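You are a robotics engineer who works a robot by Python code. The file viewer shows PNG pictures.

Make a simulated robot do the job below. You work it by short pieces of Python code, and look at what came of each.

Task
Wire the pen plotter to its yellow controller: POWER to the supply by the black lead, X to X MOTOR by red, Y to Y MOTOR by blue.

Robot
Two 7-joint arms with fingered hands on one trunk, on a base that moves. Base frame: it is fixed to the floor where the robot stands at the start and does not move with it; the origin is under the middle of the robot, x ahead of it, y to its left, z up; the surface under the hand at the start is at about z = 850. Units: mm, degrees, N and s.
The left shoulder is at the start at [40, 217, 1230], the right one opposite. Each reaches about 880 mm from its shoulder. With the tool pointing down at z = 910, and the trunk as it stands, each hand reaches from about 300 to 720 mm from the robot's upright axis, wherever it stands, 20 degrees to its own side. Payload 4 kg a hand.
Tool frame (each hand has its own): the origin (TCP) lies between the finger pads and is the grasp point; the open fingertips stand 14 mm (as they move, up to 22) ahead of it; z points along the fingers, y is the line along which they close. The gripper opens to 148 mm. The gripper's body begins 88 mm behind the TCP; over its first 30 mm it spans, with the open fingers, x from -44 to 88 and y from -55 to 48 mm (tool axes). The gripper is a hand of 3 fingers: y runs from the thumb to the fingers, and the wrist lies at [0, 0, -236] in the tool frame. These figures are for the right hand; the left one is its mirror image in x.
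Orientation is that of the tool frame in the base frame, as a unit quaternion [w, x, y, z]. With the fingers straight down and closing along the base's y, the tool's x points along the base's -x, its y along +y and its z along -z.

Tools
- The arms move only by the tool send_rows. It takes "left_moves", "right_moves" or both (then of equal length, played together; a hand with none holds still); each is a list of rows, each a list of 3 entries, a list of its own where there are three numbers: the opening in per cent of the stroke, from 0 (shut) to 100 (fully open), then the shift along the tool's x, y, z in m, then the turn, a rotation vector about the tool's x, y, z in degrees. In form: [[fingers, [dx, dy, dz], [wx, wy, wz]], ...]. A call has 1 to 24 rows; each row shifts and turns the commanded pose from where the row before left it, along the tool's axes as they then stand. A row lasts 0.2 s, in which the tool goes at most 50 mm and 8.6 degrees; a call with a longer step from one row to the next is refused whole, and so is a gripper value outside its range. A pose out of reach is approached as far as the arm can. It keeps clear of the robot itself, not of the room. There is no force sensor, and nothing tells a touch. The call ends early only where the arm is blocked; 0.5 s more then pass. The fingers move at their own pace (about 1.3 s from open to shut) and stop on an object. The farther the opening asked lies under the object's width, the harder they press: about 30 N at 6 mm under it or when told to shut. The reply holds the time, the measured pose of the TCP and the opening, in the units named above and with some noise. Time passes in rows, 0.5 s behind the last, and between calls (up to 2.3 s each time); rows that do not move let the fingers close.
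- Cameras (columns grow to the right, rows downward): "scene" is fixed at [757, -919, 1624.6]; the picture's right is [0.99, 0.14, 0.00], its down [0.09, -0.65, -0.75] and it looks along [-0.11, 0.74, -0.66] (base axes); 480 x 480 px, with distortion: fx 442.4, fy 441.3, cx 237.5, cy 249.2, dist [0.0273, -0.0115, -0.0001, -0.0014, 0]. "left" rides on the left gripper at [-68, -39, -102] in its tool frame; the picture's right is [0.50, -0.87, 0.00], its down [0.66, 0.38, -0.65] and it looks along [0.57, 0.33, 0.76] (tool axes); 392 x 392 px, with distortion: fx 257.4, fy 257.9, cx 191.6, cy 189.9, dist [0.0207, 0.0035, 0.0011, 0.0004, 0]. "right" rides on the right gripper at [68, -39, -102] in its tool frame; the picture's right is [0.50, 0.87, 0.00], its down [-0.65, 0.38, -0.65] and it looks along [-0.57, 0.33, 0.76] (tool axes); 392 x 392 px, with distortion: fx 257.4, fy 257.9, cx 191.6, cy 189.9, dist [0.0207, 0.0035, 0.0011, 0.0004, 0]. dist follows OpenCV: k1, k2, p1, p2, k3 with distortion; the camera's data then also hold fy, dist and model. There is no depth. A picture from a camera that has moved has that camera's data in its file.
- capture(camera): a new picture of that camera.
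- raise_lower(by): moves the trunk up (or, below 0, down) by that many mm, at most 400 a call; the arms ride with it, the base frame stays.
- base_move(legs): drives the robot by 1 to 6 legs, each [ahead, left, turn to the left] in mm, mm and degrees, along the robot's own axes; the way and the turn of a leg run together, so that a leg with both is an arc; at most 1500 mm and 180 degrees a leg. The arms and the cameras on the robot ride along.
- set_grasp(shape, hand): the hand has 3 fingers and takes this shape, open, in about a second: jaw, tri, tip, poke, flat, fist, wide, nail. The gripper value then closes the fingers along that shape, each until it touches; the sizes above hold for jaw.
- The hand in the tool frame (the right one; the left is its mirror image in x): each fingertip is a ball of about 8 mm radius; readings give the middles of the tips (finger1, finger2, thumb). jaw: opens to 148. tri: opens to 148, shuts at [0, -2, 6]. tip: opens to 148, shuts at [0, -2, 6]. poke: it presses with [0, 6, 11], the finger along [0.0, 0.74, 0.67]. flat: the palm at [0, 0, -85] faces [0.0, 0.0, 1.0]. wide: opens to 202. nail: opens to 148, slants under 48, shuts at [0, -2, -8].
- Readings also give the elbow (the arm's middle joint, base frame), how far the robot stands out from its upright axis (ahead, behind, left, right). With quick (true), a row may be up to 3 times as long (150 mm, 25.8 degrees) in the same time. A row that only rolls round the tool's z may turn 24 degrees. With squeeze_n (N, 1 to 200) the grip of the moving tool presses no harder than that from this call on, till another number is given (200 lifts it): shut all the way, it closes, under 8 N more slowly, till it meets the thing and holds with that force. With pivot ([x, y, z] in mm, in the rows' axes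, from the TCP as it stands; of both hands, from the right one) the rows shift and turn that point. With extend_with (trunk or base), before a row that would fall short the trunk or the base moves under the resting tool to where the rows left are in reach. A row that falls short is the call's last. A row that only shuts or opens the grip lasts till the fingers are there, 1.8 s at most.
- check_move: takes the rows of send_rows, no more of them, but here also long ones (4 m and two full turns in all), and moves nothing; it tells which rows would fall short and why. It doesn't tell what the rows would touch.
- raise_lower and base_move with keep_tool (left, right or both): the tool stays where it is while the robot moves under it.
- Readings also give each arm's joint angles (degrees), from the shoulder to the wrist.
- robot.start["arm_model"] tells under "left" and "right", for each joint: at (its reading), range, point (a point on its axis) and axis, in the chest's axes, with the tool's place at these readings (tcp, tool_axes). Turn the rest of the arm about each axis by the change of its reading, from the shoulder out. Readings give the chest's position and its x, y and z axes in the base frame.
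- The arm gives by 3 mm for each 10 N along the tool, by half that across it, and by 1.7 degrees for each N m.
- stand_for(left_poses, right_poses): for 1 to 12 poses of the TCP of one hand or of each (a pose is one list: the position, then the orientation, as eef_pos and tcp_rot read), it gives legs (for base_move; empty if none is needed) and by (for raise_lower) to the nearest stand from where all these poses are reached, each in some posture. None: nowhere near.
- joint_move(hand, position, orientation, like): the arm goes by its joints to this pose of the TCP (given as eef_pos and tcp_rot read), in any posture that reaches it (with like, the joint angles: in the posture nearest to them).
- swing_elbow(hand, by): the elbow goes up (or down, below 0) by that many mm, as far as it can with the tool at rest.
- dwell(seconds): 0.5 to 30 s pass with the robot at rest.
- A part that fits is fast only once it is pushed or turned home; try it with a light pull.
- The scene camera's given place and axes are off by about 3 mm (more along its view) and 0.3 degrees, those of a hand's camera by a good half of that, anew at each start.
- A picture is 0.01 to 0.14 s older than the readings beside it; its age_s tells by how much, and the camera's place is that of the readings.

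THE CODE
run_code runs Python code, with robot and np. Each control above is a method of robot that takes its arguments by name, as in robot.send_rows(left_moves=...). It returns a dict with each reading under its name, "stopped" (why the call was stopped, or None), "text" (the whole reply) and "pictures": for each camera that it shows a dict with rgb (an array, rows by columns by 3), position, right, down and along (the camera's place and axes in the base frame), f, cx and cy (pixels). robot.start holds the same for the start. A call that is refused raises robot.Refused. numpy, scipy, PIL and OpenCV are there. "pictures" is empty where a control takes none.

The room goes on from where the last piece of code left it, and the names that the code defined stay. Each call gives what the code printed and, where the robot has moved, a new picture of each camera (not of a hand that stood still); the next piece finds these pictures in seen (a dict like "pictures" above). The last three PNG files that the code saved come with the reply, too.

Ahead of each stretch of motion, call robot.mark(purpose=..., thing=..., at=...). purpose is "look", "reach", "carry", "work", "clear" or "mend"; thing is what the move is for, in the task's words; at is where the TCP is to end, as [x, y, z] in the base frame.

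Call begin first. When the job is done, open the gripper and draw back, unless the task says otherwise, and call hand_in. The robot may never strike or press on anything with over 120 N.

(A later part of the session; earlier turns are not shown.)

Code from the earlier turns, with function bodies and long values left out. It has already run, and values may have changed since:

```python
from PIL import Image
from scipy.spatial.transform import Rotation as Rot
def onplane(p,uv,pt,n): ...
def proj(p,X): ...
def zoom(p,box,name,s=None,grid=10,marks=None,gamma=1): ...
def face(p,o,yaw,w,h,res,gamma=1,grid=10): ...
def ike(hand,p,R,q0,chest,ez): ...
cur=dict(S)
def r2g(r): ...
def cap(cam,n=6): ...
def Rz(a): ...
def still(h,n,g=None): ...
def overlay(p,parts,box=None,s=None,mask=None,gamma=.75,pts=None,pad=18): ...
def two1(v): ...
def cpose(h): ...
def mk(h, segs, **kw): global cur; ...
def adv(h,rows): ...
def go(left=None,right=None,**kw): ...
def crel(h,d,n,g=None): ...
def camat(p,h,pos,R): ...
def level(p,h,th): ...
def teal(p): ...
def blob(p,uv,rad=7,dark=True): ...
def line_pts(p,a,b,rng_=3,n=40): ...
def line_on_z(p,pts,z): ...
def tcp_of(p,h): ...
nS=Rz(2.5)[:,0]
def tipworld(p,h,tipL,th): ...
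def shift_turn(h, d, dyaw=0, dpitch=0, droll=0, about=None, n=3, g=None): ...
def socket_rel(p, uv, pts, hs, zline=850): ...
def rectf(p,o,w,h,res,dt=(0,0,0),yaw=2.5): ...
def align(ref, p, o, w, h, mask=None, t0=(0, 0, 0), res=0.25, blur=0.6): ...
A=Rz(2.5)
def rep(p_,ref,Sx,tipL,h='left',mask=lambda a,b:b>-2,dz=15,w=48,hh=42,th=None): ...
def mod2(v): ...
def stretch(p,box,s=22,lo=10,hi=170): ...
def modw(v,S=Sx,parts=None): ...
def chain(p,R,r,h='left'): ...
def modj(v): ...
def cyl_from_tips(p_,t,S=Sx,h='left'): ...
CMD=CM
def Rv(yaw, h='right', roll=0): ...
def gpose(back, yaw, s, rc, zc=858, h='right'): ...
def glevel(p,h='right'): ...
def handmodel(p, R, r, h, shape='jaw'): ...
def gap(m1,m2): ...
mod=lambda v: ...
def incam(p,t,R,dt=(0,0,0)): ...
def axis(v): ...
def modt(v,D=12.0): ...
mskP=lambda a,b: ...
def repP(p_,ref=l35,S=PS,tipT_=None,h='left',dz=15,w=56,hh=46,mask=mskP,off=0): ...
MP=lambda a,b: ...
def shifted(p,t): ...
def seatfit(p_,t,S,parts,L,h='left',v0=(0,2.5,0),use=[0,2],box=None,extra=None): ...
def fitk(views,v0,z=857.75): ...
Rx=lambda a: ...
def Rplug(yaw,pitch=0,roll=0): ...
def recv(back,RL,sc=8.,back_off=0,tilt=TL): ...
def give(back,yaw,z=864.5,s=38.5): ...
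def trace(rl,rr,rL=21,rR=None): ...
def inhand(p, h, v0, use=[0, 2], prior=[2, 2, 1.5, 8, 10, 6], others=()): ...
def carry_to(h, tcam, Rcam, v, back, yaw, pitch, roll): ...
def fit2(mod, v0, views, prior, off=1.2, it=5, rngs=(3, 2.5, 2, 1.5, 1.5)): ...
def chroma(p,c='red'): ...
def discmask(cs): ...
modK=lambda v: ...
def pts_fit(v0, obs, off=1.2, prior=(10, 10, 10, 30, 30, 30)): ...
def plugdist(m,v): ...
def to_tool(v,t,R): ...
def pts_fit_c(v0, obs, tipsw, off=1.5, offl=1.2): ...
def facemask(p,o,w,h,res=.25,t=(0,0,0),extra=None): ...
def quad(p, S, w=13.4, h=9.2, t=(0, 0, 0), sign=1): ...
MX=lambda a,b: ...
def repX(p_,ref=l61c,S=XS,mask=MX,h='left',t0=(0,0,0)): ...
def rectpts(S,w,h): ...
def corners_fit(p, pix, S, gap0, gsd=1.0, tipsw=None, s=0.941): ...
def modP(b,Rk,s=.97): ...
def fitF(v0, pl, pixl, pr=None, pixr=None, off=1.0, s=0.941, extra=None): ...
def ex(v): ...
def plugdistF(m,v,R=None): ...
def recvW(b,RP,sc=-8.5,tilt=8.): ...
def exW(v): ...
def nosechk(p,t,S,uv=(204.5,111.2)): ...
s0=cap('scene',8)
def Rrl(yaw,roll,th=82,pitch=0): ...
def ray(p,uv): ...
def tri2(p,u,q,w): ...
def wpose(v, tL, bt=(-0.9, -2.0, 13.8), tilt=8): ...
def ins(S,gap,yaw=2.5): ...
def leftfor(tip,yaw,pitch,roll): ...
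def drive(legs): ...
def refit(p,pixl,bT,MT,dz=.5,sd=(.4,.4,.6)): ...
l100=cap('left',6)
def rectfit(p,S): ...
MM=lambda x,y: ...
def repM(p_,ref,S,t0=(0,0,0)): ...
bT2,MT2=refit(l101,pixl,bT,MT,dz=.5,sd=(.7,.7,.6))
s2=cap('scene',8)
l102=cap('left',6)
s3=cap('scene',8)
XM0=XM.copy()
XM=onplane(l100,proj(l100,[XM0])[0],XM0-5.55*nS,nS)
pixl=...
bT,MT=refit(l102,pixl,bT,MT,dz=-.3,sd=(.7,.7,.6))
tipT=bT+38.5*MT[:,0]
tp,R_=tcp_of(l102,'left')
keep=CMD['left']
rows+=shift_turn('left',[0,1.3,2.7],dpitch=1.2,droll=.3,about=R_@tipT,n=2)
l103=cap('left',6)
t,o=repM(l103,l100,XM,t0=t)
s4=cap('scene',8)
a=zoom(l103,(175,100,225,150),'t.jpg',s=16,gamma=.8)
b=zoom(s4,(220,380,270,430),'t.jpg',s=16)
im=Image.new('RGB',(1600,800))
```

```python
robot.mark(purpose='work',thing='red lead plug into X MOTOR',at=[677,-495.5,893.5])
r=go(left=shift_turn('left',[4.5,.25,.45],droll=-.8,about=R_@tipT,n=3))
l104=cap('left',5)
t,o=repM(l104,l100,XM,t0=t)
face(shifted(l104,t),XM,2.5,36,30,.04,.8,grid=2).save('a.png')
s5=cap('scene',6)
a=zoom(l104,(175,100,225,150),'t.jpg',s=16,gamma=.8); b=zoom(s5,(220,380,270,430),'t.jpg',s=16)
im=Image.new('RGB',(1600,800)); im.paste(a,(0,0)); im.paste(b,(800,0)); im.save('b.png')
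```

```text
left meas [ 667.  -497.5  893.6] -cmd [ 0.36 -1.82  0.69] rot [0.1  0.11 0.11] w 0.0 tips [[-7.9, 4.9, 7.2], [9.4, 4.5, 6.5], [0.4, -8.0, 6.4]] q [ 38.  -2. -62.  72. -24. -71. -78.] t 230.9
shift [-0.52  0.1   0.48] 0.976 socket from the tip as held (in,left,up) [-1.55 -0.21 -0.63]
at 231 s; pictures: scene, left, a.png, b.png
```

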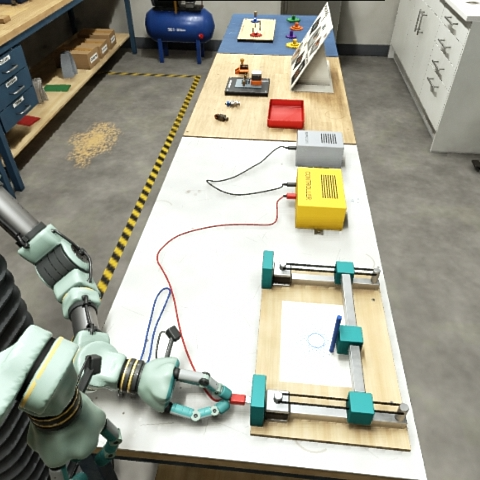

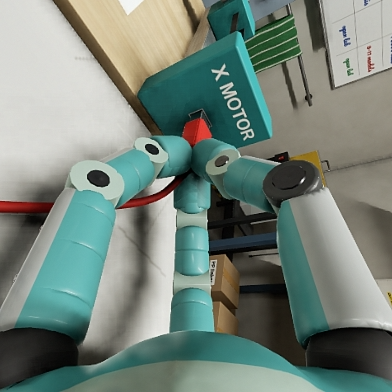

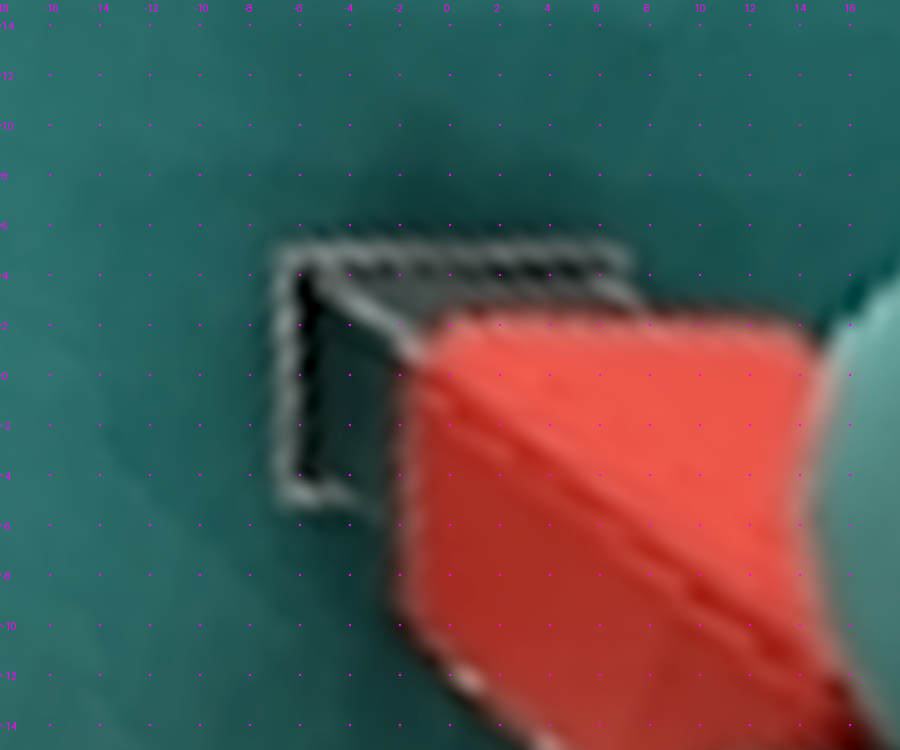

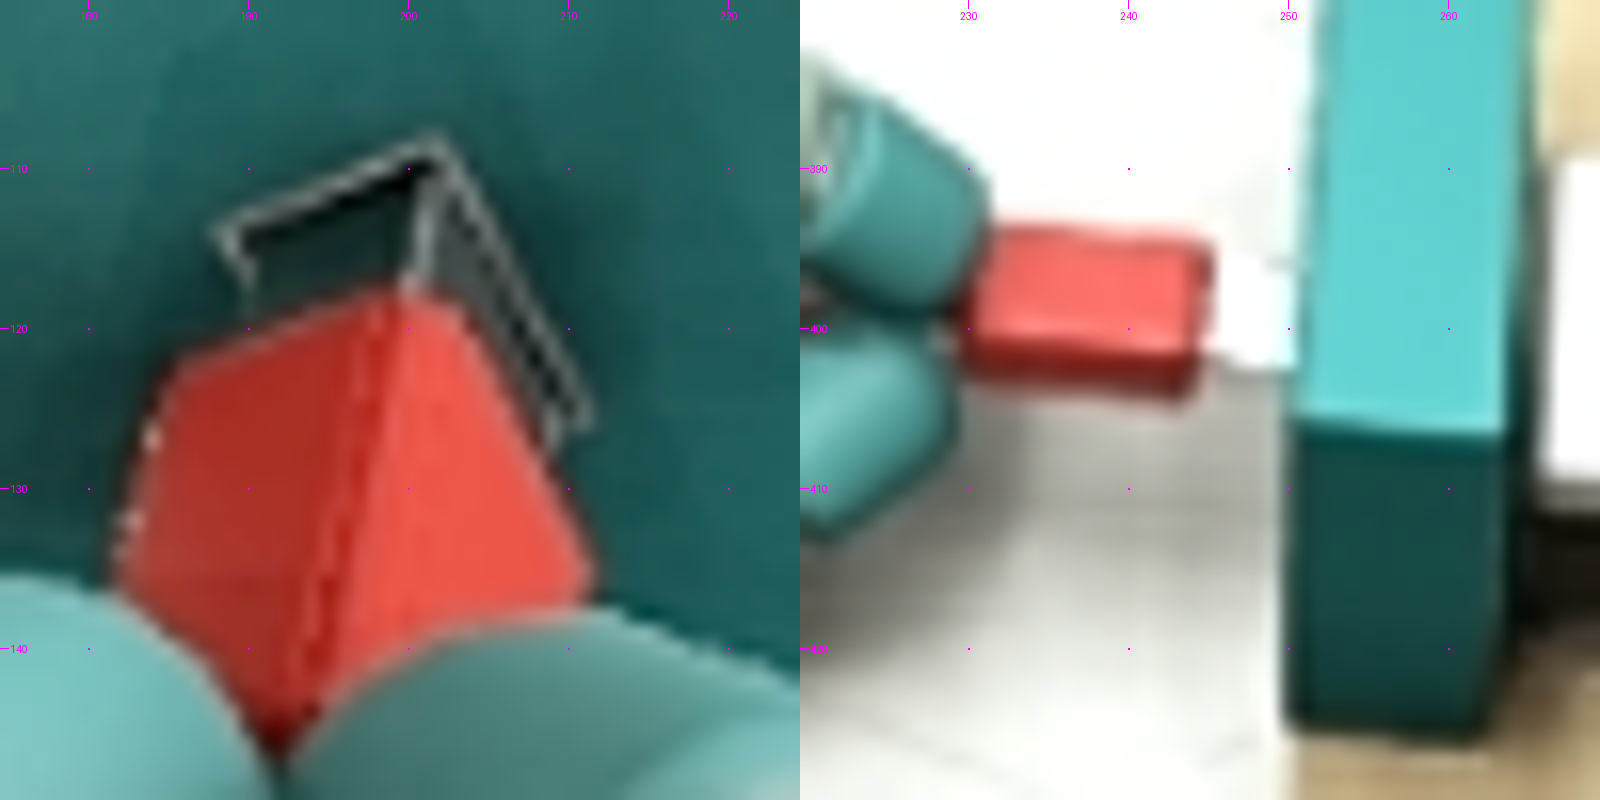

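```python
r=go(left=shift_turn('left',[10,.2,-.5],n=6))
l105=cap('left',4)
t,o=repM(l105,l100,XM,t0=t)
face(shifted(l105,t),XM,2.5,36,30,.04,.8,grid=2).save('a.png')
s6=cap('scene',6)
a=zoom(l105,(175,100,225,150),'t.jpg',s=16,gamma=.8); b=zoom(s6,(220,380,270,430),'t.jpg',s=16)
im=Image.new('RGB',(1600,800)); im.paste(a,(0,0)); im.paste(b,(800,0)); im.save('b.png')
```

```text
left meas [ 672.  -495.9  893.5] -cmd [-4.62 -0.86  1.09] rot [ 0.09  0.22 -0.01] w 0.0 tips [[-7.4, 4.2, 5.7], [9.6, 6.2, 7.0], [-0.2, -6.8, 6.5]] q [ 39.  -3. -62.  70. -24. -70. -78.] t 232.5
shift [-1.16 -0.16 -0.45] 0.953 socket from the tip as held (in,left,up) [-7.6   0.09  0.1 ]
at 232 s; pictures: scene, left, a.png, b.png
```

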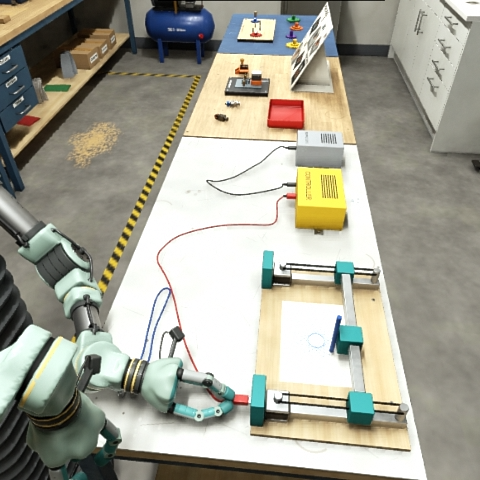

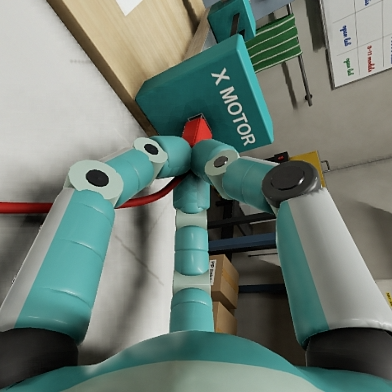

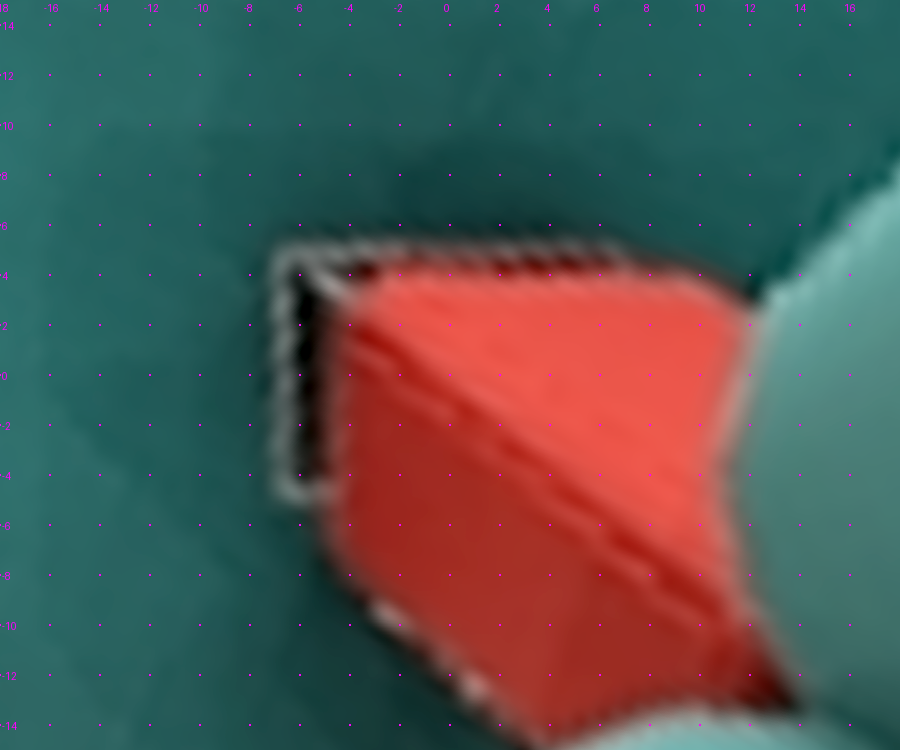

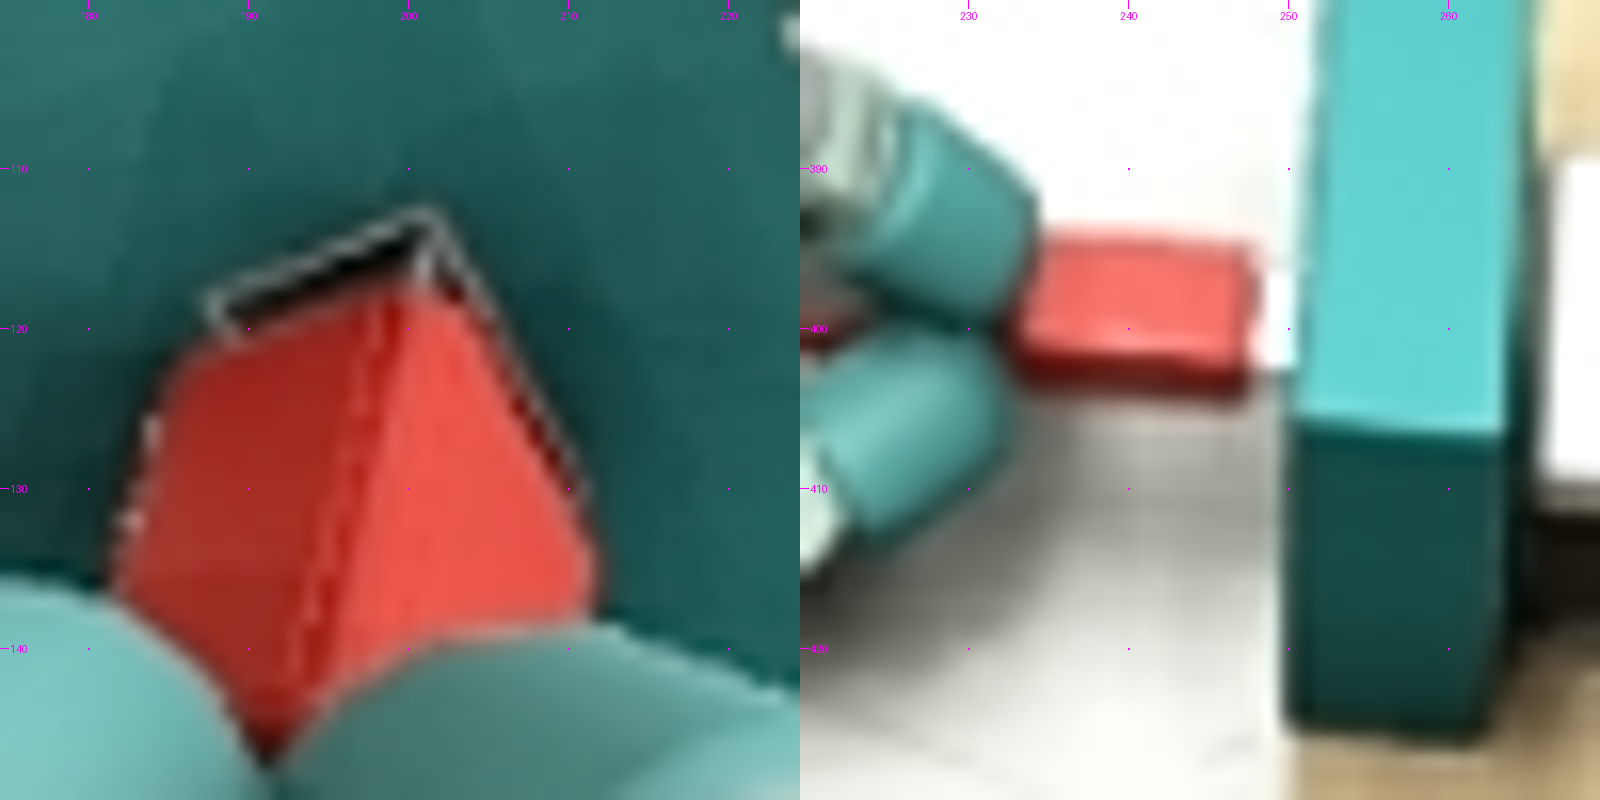

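```python
r=go(left=shift_turn('left',[9,0,0],n=6))
l106=cap('left',4)
t,o=repM(l106,l100,XM,t0=t)
face(shifted(l106,t),XM,2.5,36,30,.04,.8,grid=2).save('a.png')
s7=cap('scene',6)
a=zoom(l106,(175,100,225,150),'t.jpg',s=16,gamma=.8); b=zoom(s7,(220,380,270,430),'t.jpg',s=16)
im=Image.new('RGB',(1600,800)); im.paste(a,(0,0)); im.paste(b,(800,0)); im.save('b.png')
```

```text
left meas [ 678.  -494.8  892.8] -cmd [-7.61 -0.15  0.39] rot [0.15 0.28 0.04] w 0.0 tips [[-7.4, 4.2, 5.7], [8.2, 5.3, 6.9], [-0.2, -6.8, 6.5]] q [ 40.  -3. -62.  68. -24. -69. -78.] t 233.9
shift [-1.22 -0.1   0.5 ] 0.93 socket from the tip as held (in,left,up) [-12.28   0.42   0.76]
at 234 s; pictures: scene, left, a.png, b.png
```

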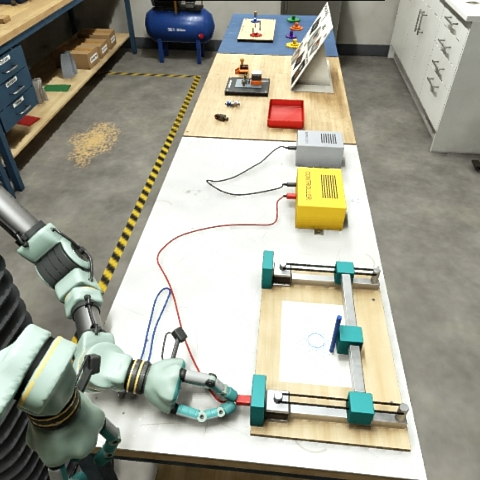

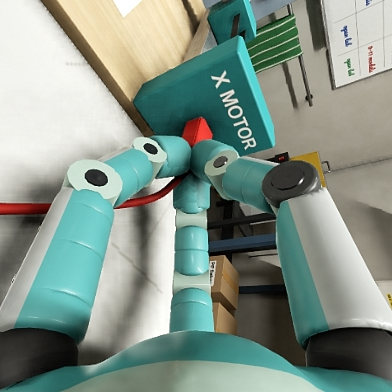

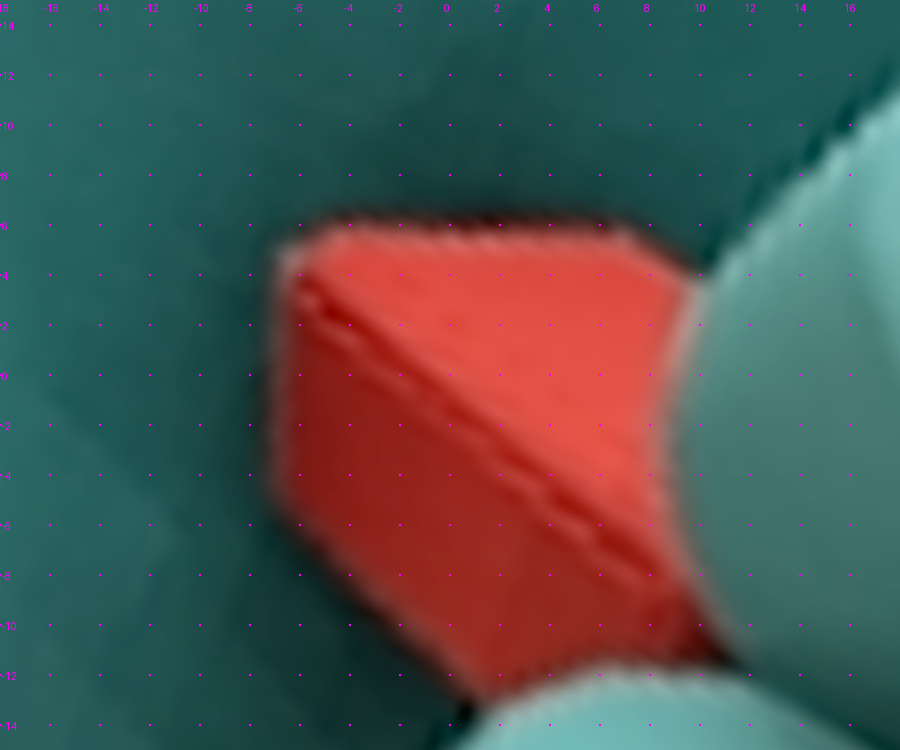

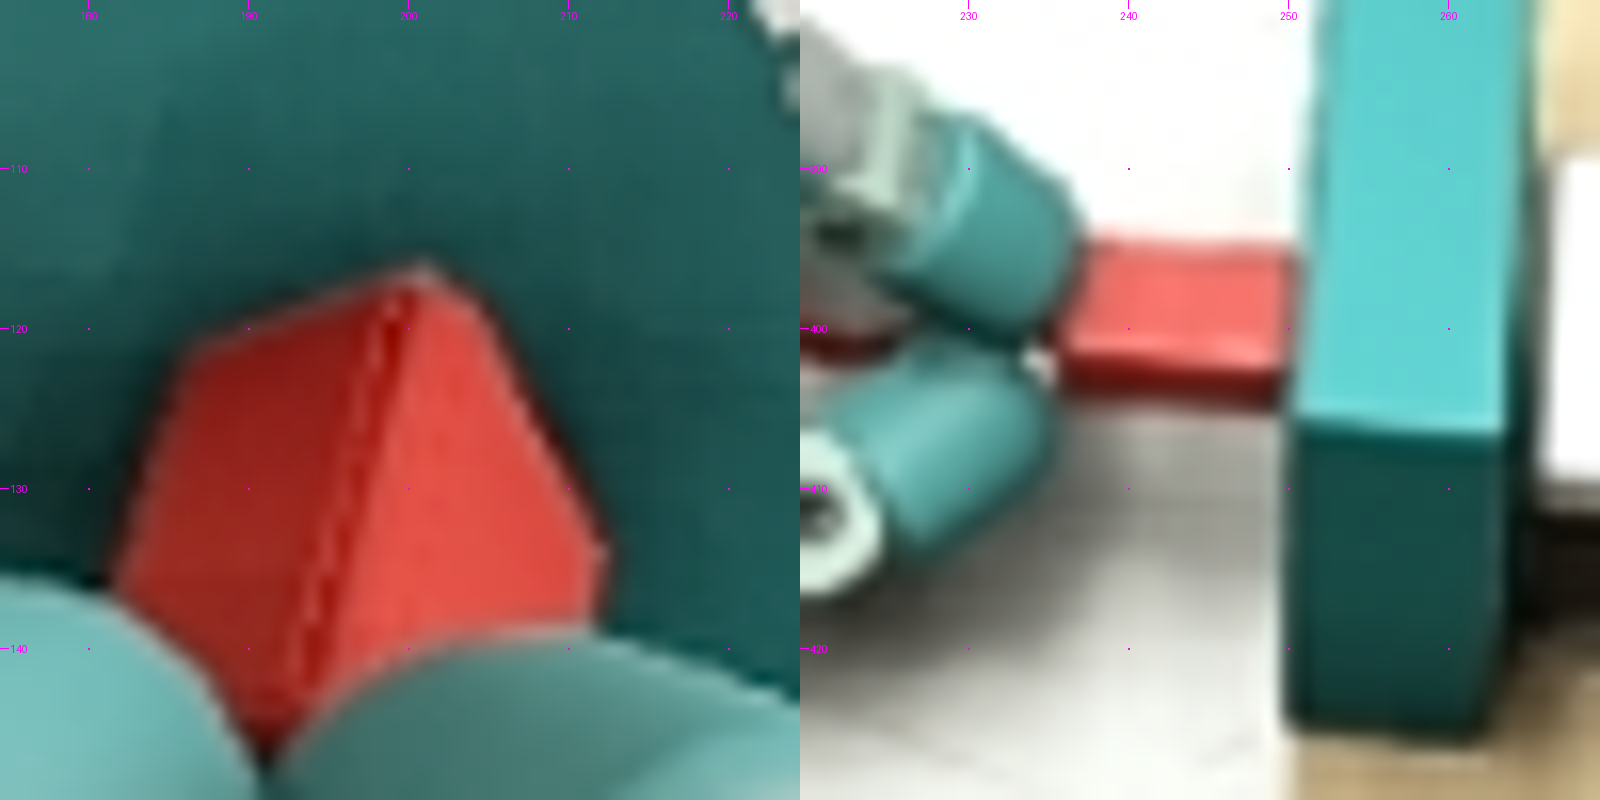

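```python
r=go(left=shift_turn('left',[-11,0,0],n=5))
l107=cap('left',4)
t,o=repM(l107,l100,XM,t0=t)
s8=cap('scene',6)
a=face(shifted(l107,t),XM,2.5,32,32,.04,.8,grid=2); b=zoom(s8,(220,380,270,430),'t.jpg',s=16)
im=Image.new('RGB',(1600,800)); im.paste(a,(0,0)); im.paste(b,(800,0)); im.save('b.png')
```

```text
left meas [ 678.2 -494.5  893.3] -cmd [3.58 0.63 0.89] rot [0.1  0.11 0.11] w 0.0 tips [[-7.4, 4.2, 5.7], [9.7, 5.0, 6.7], [-0.2, -6.8, 6.5]] q [ 39.  -3. -62.  70. -24. -70. -78.] t 235.3
shift [-1.08  0.22  0.61] 0.924 socket from the tip as held (in,left,up) [-11.62  -0.44   0.21]
at 235 s; pictures: scene, b.png
```

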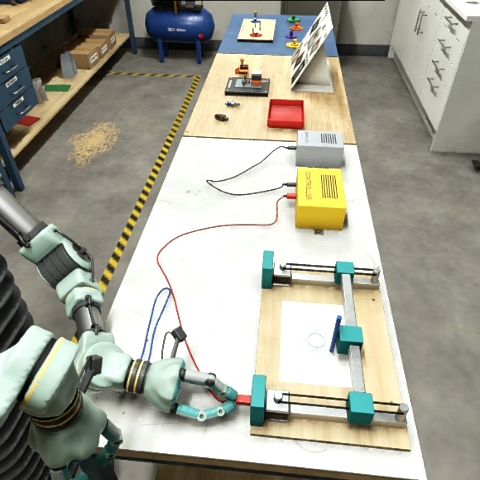

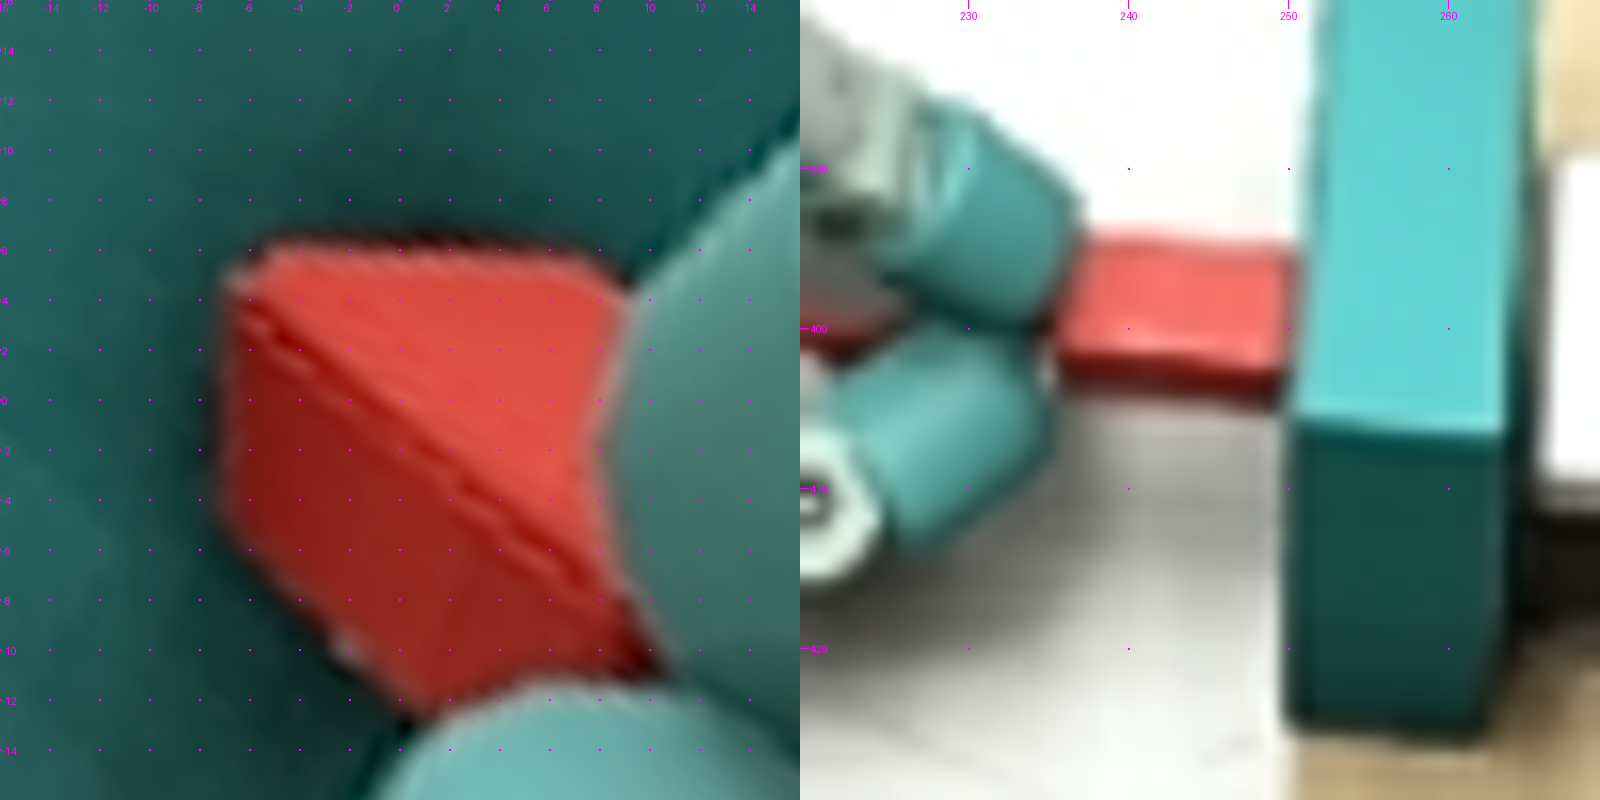

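```python
vB1=fitk([(s0,None,None)],[489,-458,-88]); vB2=fitk([(s0,None,None)],[472,-460,-88])
overlay(s0,modK([vB1[0],vB1[1],857.75,vB1[2],0,0])+modK([vB2[0],vB2[1],857.75,vB2[2],0,0]),s=16,pad=12,gamma=1).save('a.png')
pl,Rl=cpose('left')
bH=np.array([562,-410,958.]); RLh=Rplug(-56,2,0)
pW,RW=recvW(bH,RLh@Rx(90),sc=-8.5-70,tilt=8); print(pW)
w=[(pl-14*nS+[0,0,9],Rl,r2g(24)),(pl-50*nS+[0,8,45],Rrl(-2,8,80),r2g(23)),([585,-445,954],Rrl(-20,36),r2g(21)),([548,-392,958],Rrl(-40,66),r2g(20)),(pW,RW,r2g(19))]
rl=still('left',1,r2g(22))+mk('left',[dict(wps=[(pl+2*nS,Rl,r2g(22))],n=1,ease=False),dict(wps=w,n=19)])
pg,Rgv=give([489,-458],-88,z=892,s=50)
rr=still('right',10)+mk('right',[[(pg+[5,-55,45],Rgv,r2g(19)),(pg,Rgv,r2g(19))]],n=11)
print(len(rl),len(rr),max(np.linalg.norm(x[2]) for x in rl))
print(robot.check_move(left_moves=rl,right_moves=rr)['text'])
trace(rl,rr)
ch=np.array(cur['chest position'])
print(ike('right',bH+[24,-36,6],Rplug(-56,-16,0)@Rv(0),[85,16,-85,49,134,-107,61],ch,1200))
print(ike('left',*recvW(bH,RLh@Rx(90),sc=-7,tilt=8),[62,26,-105,93,-58,-50,-120],ch,1065), ike('left',pW,RW,[62,26,-105,93,-58,-50,-120],ch,1065))
```

```text
plug [ 488.85 -460.7   -86.33] [0.42 0.64 1.33] (52, 0.8394954701824421)
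plug [ 471.49 -465.97  -91.46] [0.28 0.43 0.81] (53, 0.45749957575662165)
[ 514.12 -340.5   955.05]
21 21 6.231258144680886
every row is in reach
left fingertips at the last pose, as now bent (base frame): [[522.0, -342.0, 964.0], [523.0, -343.0, 947.0], [514.0, -350.0, 956.0]]
right fingertips at the last pose, as now bent (base frame): [[507.0, -496.0, 887.0], [491.0, -526.0, 887.0], [473.0, -498.0, 887.0]]
[ 675. -495.  892.] [ 500. -669.  965.] [(('wri', 'th2'), np.float64(90.0))] low 864.0 950.0
[ 677. -495.  892.] [ 500. -669.  965.] [(('wri', 'th2'), np.float64(89.9))] low 864.0 950.0
[ 661. -496.  901.] [ 500. -669.  965.] [(('wri', 'th2'), np.float64(88.1))] low 872.0 950.0
[ 637. -493.  925.] [ 500. -669.  965.] [(('wri', 'cam'), np.float64(90.2))] low 895.0 950.0
[ 622. -488.  939.] [ 500. -669.  965.] [(('pal', 'cam'), np.float64(88.1))] low 904.0 950.0
[ 612. -482.  944.] [ 500. -669.  965.] [(('pal', 'cam'), np.float64(91.0))] low 905.0 950.0
[ 604. -474.  948.] [ 500. -669.  965.] [(('pal', 'cam'), np.float64(97.5))] low 905.0 950.0
[ 598. -465.  951.] [ 500. -669.  965.] [(('pal', 'cam'), np.float64(106.4))] low 905.0 950.0
[ 592. -455.  952.] [ 500. -669.  965.] [(('th2', 'cam'), np.float64(116.6))] low 904.0 950.0
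[ 586. -446.  954.] [ 500. -669.  965.] [(('th2', 'cam'), np.float64(120.1))] low 904.0 950.0
[ 579. -438.  955.] [ 500. -659.  965.] [(('th2', 'cam'), np.float64(116.9))] low 902.0 950.0
[ 573. -429.  956.] [ 499. -640.  962.] [(('th2', 'cam'), np.float64(106.9))] low 901.0 947.0
[ 567. -420.  957.] [ 499. -622.  958.] [(('th2', 'cam'), np.float64(97.7))] low 901.0 944.0
[ 560. -411.  957.] [ 498. -605.  953.] [(('th2', 'cam'), np.float64(89.7))] low 901.0 938.0
[ 554. -401.  958.] [ 497. -588.  947.] [(('th2', 'cam'), np.float64(82.8))] low 901.0 932.0
[ 547. -391.  958.] [ 496. -572.  941.] [(('th2', 'cam'), np.float64(77.4))] low 902.0 926.0
[ 540. -381.  958.] [ 495. -556.  934.] [(('th2', 'cam'), np.float64(74.6))] low 901.0 919.0
[ 533. -370.  957.] [ 494. -542.  924.] [(('th1', 'cam'), np.float64(70.8))] low 896.0 909.0
[ 526. -358.  957.] [ 493. -528.  912.] [(('th1', 'cam'), np.float64(64.0))] low 891.0 898.0
[ 518. -347.  956.] [ 491. -514.  899.] [(('th0', 'cam'), np.float64(57.7))] low 887.0 884.0
[ 514. -341.  955.] [ 491. -508.  892.] [(('th0', 'cam'), np.float64(54.4))] low 885.0 877.0
(array([  84.77,    8.09,  -87.26,   53.2 ,  132.97, -103.37,   72.58]), np.float64(2.921218603426088e-05), array([ 404.87, -675.13, 1200.  ]))
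(array([  56.14,   42.06,  -96.77,  102.84,  -70.09,  -35.7 , -120.61]), np.float64(8.531698348900059e-05), array([ 280.86,    1.85, 1065.12])) (array([  48.09,   52.43,  -90.19,  109.15,  -82.74,  -32.67, -114.33]), np.float64(0.00017652795508001011), array([ 224.44,   50.5 , 1065.25]))
at 235 s; pictures: scene, a.png
```

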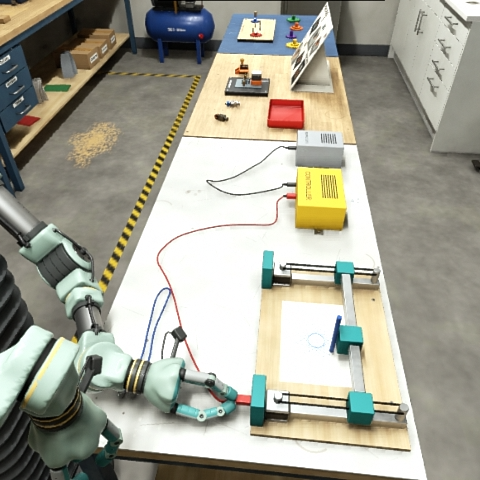

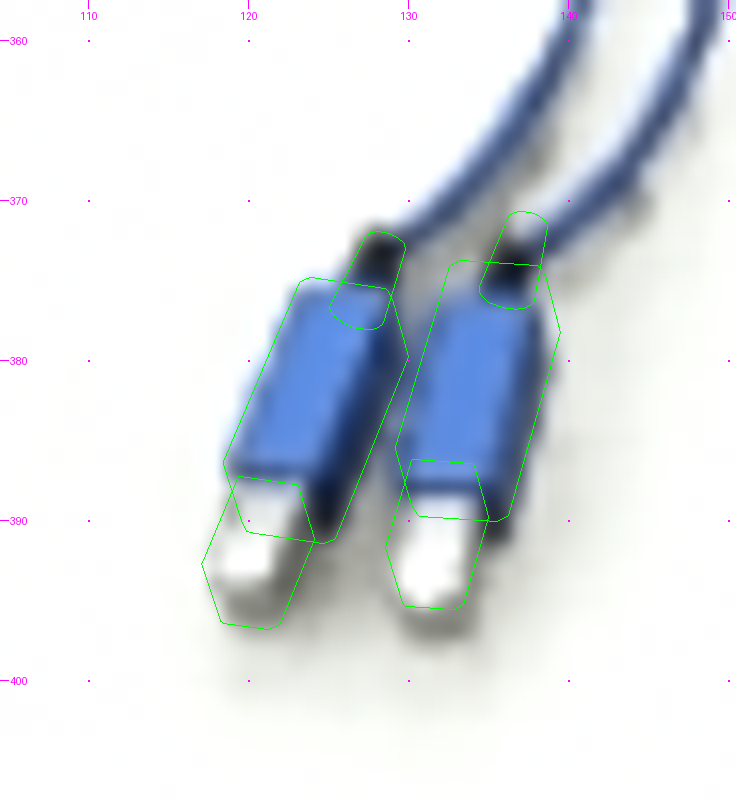

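```python
robot.mark(purpose='clear',thing='red lead plug in X MOTOR',at=[637,-493,925])
r=go(left=rl[:4])
l108=cap('left',5); s9=cap('scene',5)
a=zoom(l108,(130,50,230,150),'t.jpg',s=8,gamma=.8); b=zoom(s9,(220,380,270,430),'t.jpg',s=16)
im=Image.new('RGB',(1600,800)); im.paste(a,(0,0)); im.paste(b,(800,0)); im.save('b.png')
```

```text
left meas [ 638.2 -495.2  923.4] -cmd [ 1.05 -2.17 -1.58] rot [0.17 0.07 0.09] w 32.9 tips [[-21.2, 11.2, 5.6], [20.3, 11.9, 6.7], [0.2, -23.6, 5.0]] q [ 36.  -0. -62.  84. -20. -79. -88.] t 237.3
at 237 s; pictures: scene, left, b.png
```

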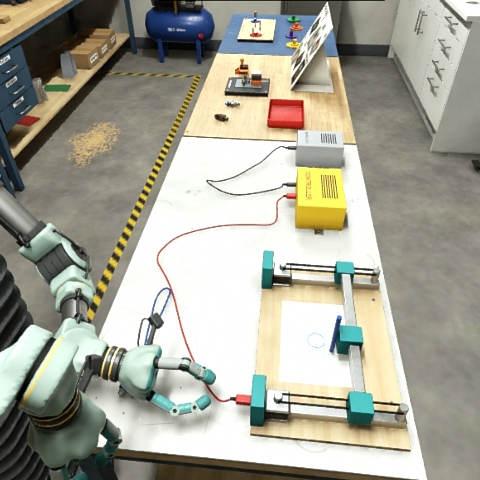

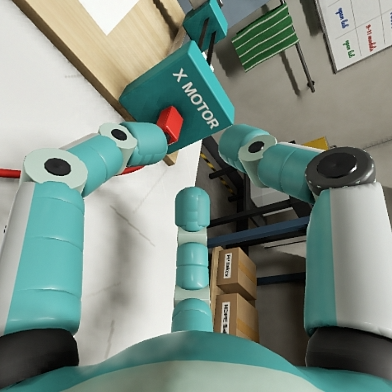

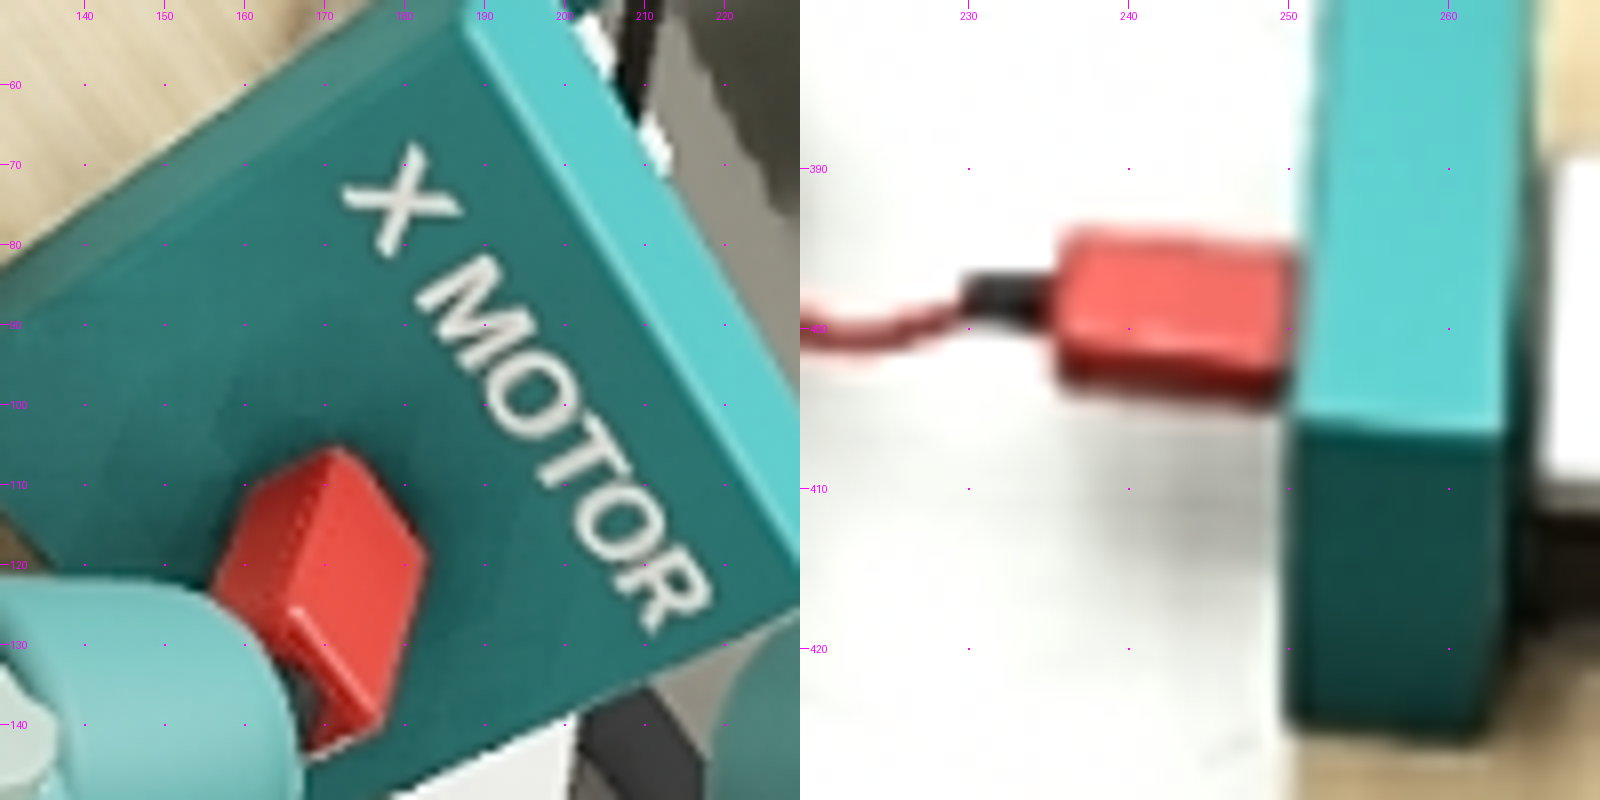

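```python
robot.mark(purpose='reach',thing='blue lead plug (for Y MOTOR)',at=[492,-497,865])
r=go(left=rl[4:],right=rr[4:])
r80=cap('right',6); l109=cap('left',5)
tR,RR=tcp_of(r80,'right'); print(tR)
vB1=fitk([(r80,None,None)],[490,-459,-86]); vB2=fitk([(r80,None,None)],[472.5,-460,-91.5])
overlay(r80,modK([vB1[0],vB1[1],857.75,vB1[2],0,0])+modK([vB2[0],vB2[1],857.75,vB2[2],0,0]),s=7,pad=22).save('a.png')
```

```text
left meas [ 515.1 -340.5  956.9] -cmd [0.98 0.   1.85] rot [ 0.07 -0.04  0.27] w 23.3 tips [[-17.2, 9.2, 5.8], [16.9, 10.7, 5.9], [0.6, -19.1, 5.9]] q [  56.   53. -101.  110.  -76.  -40. -114.] t 242.2
right meas [ 491.4 -505.3  892.9] -cmd [0.66 2.67 0.9 ] rot [-0.04 -0.16 -0.15] w 22.4 tips [[17.3, 10.4, 6.3], [-17.0, 10.7, 5.9], [-0.5, -19.7, 5.5]] q [  86.   21. -103.   95.  112.  -90.  130.] t 242.2
[ 492.56 -507.69  892.54]
plug [ 490.45 -458.11  -83.74] [0.03 0.1  0.14] (219, 0.4075159177764124)
plug [ 472.99 -458.88  -90.96] [0.04 0.09 0.16] (225, 0.5880032803639863)
at 242 s; pictures: scene, right, left, a.png
```

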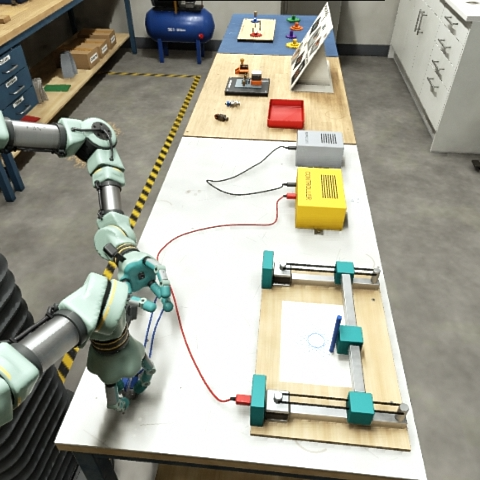

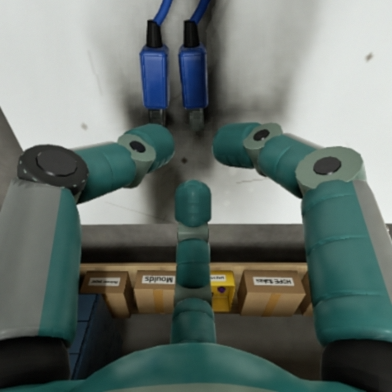

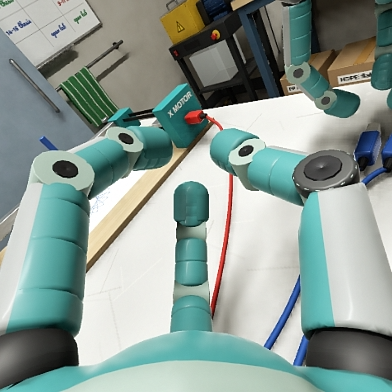

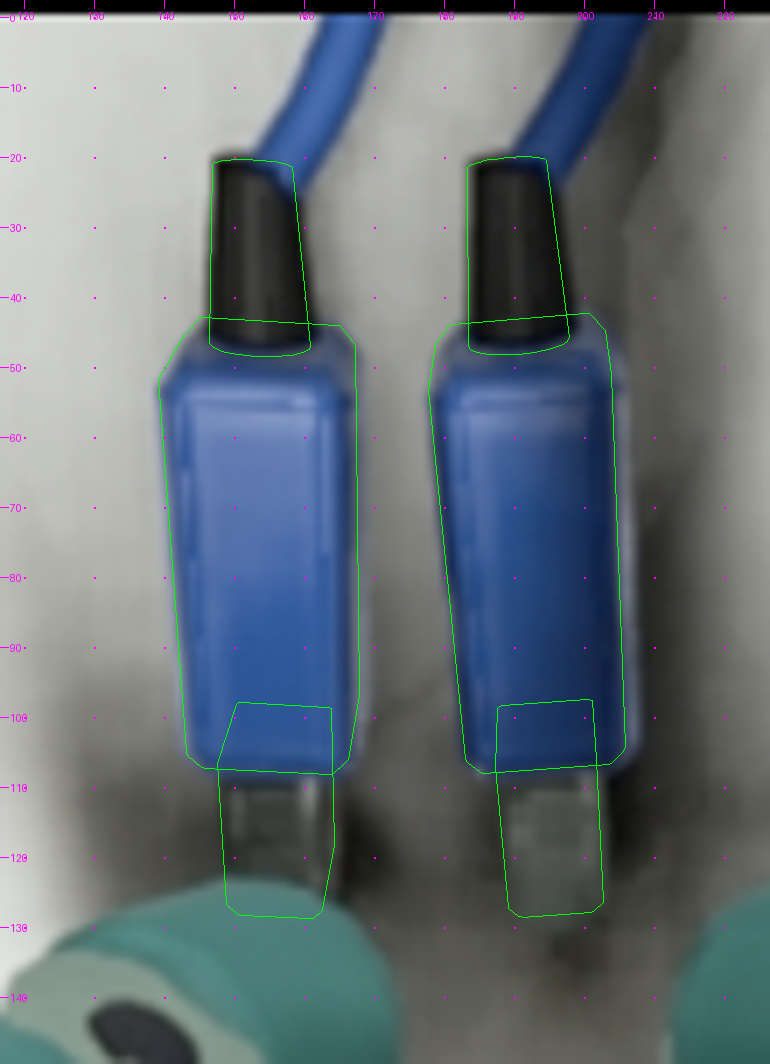

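```python
vB1=np.array([490.8,-458.3,-84.]); off=CMD['right'][0]-tR+[0,0,0]; print(off)
def at(v,s,lat,z): return np.array([v[0],v[1],z])+Rz(v[2])@[s,lat,0]+off
Rq=Rv(vB1[2])
rr=mk('right',[dict(wps=[(at(vB1,56,2,878),Rq,r2g(17.5)),(at(vB1,57,2,867),Rq,r2g(17.5))],n=3,ease=False),dict(wps=[(at(vB1,47,2,865.9),Rq,r2g(17.5)),(at(vB1,40,0,865.9),Rq,r2g(17.5))],n=5,ease=False)])
rr=[[r2g(17.4)]+x[1:] for x in rr]
r=go(right=rr,squeeze_n=4.5)
r81=cap('right',4); tR,RR=tcp_of(r81,'right'); print(tR)
vB1=fitk([(r81,teal(r81),None)],vB1)
overlay(r81,modK([vB1[0],vB1[1],857.75,vB1[2],0,0]),box=(110,10,250,200),s=6).save('a.png')
print(Rz(vB1[2]).T@(tR-[vB1[0],vB1[1],0])); print((tR+np.array(cur['right_fingertips'])@RR.T-[vB1[0],vB1[1],0])@Rz(vB1[2]))
```

```text
[-1.82 -0.28 -0.54]
right meas [ 492.4 -496.6  865.7] -cmd [-0.76  1.76  0.34] rot [-0.23 -0.28  0.17] w 18.4 tips [[15.5, 8.5, 6.1], [-15.1, 7.6, 6.1], [-0.2, -16.8, 5.9]] q [  82.   19. -102.   93.  108.  -90.  126.] t 244.3
[ 490.77 -496.23  866.71]
plug [ 487.96 -456.56  -84.4 ] [0.03 0.12 0.18] (206, 0.39545638759576096)
[ 39.76  -1.08 866.71]
[[ 30.49  14.01 860.7 ]
 [ 56.65  -1.89 860.63]
 [ 31.64 -15.75 860.7 ]]
at 244 s; pictures: scene, right, a.png
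```

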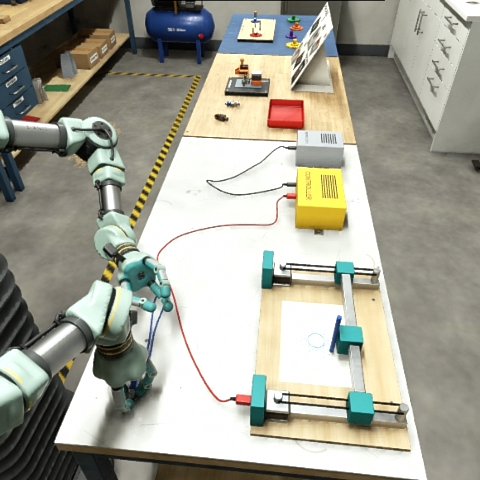

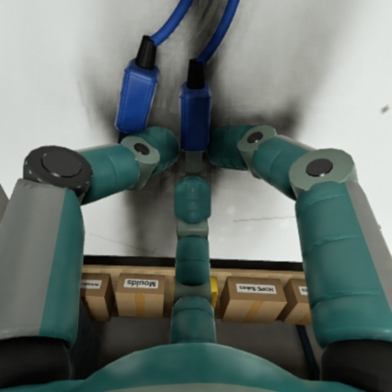

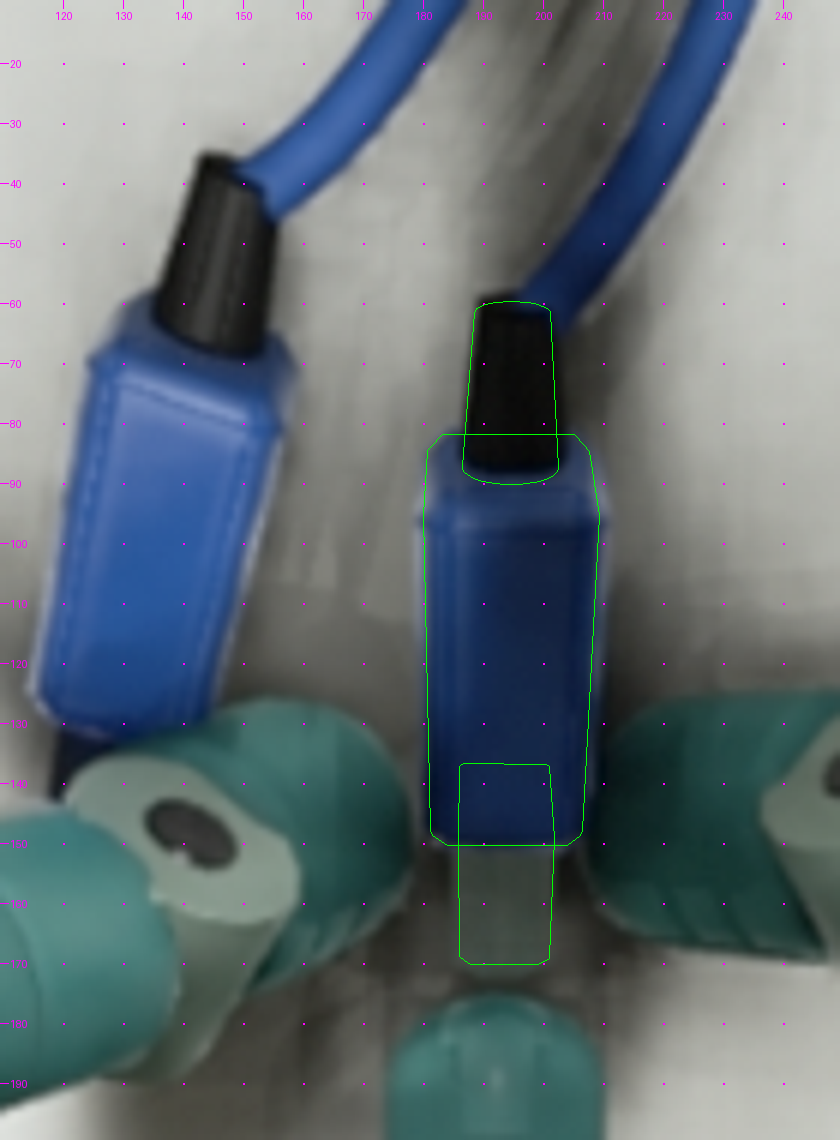

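```python
rr=[[r2g(16.0)]+x[1:] for x in crel('right',Rz(vB1[2])@[.3,.8,-.3],1)]+still('right',2,r2g(14.2))+still('right',1,r2g(12.2))
r=go(right=rr,squeeze_n=4.5)
r82=cap('right',3); tR,RR=tcp_of(r82,'right'); print(tR)
vB1=fitk([(r82,teal(r82),None)],vB1+[0,1.5,0])
overlay(r82,modK([vB1[0],vB1[1],857.75,vB1[2],0,0]),box=(110,10,250,200),s=6).save('a.png')
print(Rz(vB1[2]).T@(tR-[vB1[0],vB1[1],0])); print((tR+np.array(cur['right_fingertips'])@RR.T-[vB1[0],vB1[1],0])@Rz(vB1[2]))
```

```text
right meas [ 493.  -498.7  865.3] -cmd [-0.99 -0.12  0.24] rot [-0.16 -0.38  0.17] w 12.5 tips [[11.1, 5.8, 3.8], [-8.8, 4.9, 3.7], [0.0, -12.5, 4.1]] q [  82.   19. -102.   92.  108.  -90.  126.] t 245.9
[ 492.65 -497.83  866.5 ]
plug [ 489.65 -455.89  -85.95] [0.03 0.08 0.19] (172, 0.37578245894544043)
[ 42.05   0.02 866.5 ]
[[ 34.99  10.39 862.76]
 [ 52.12   0.23 862.81]
 [ 36.17 -10.98 862.32]]
at 246 s; pictures: scene, right, a.png
```

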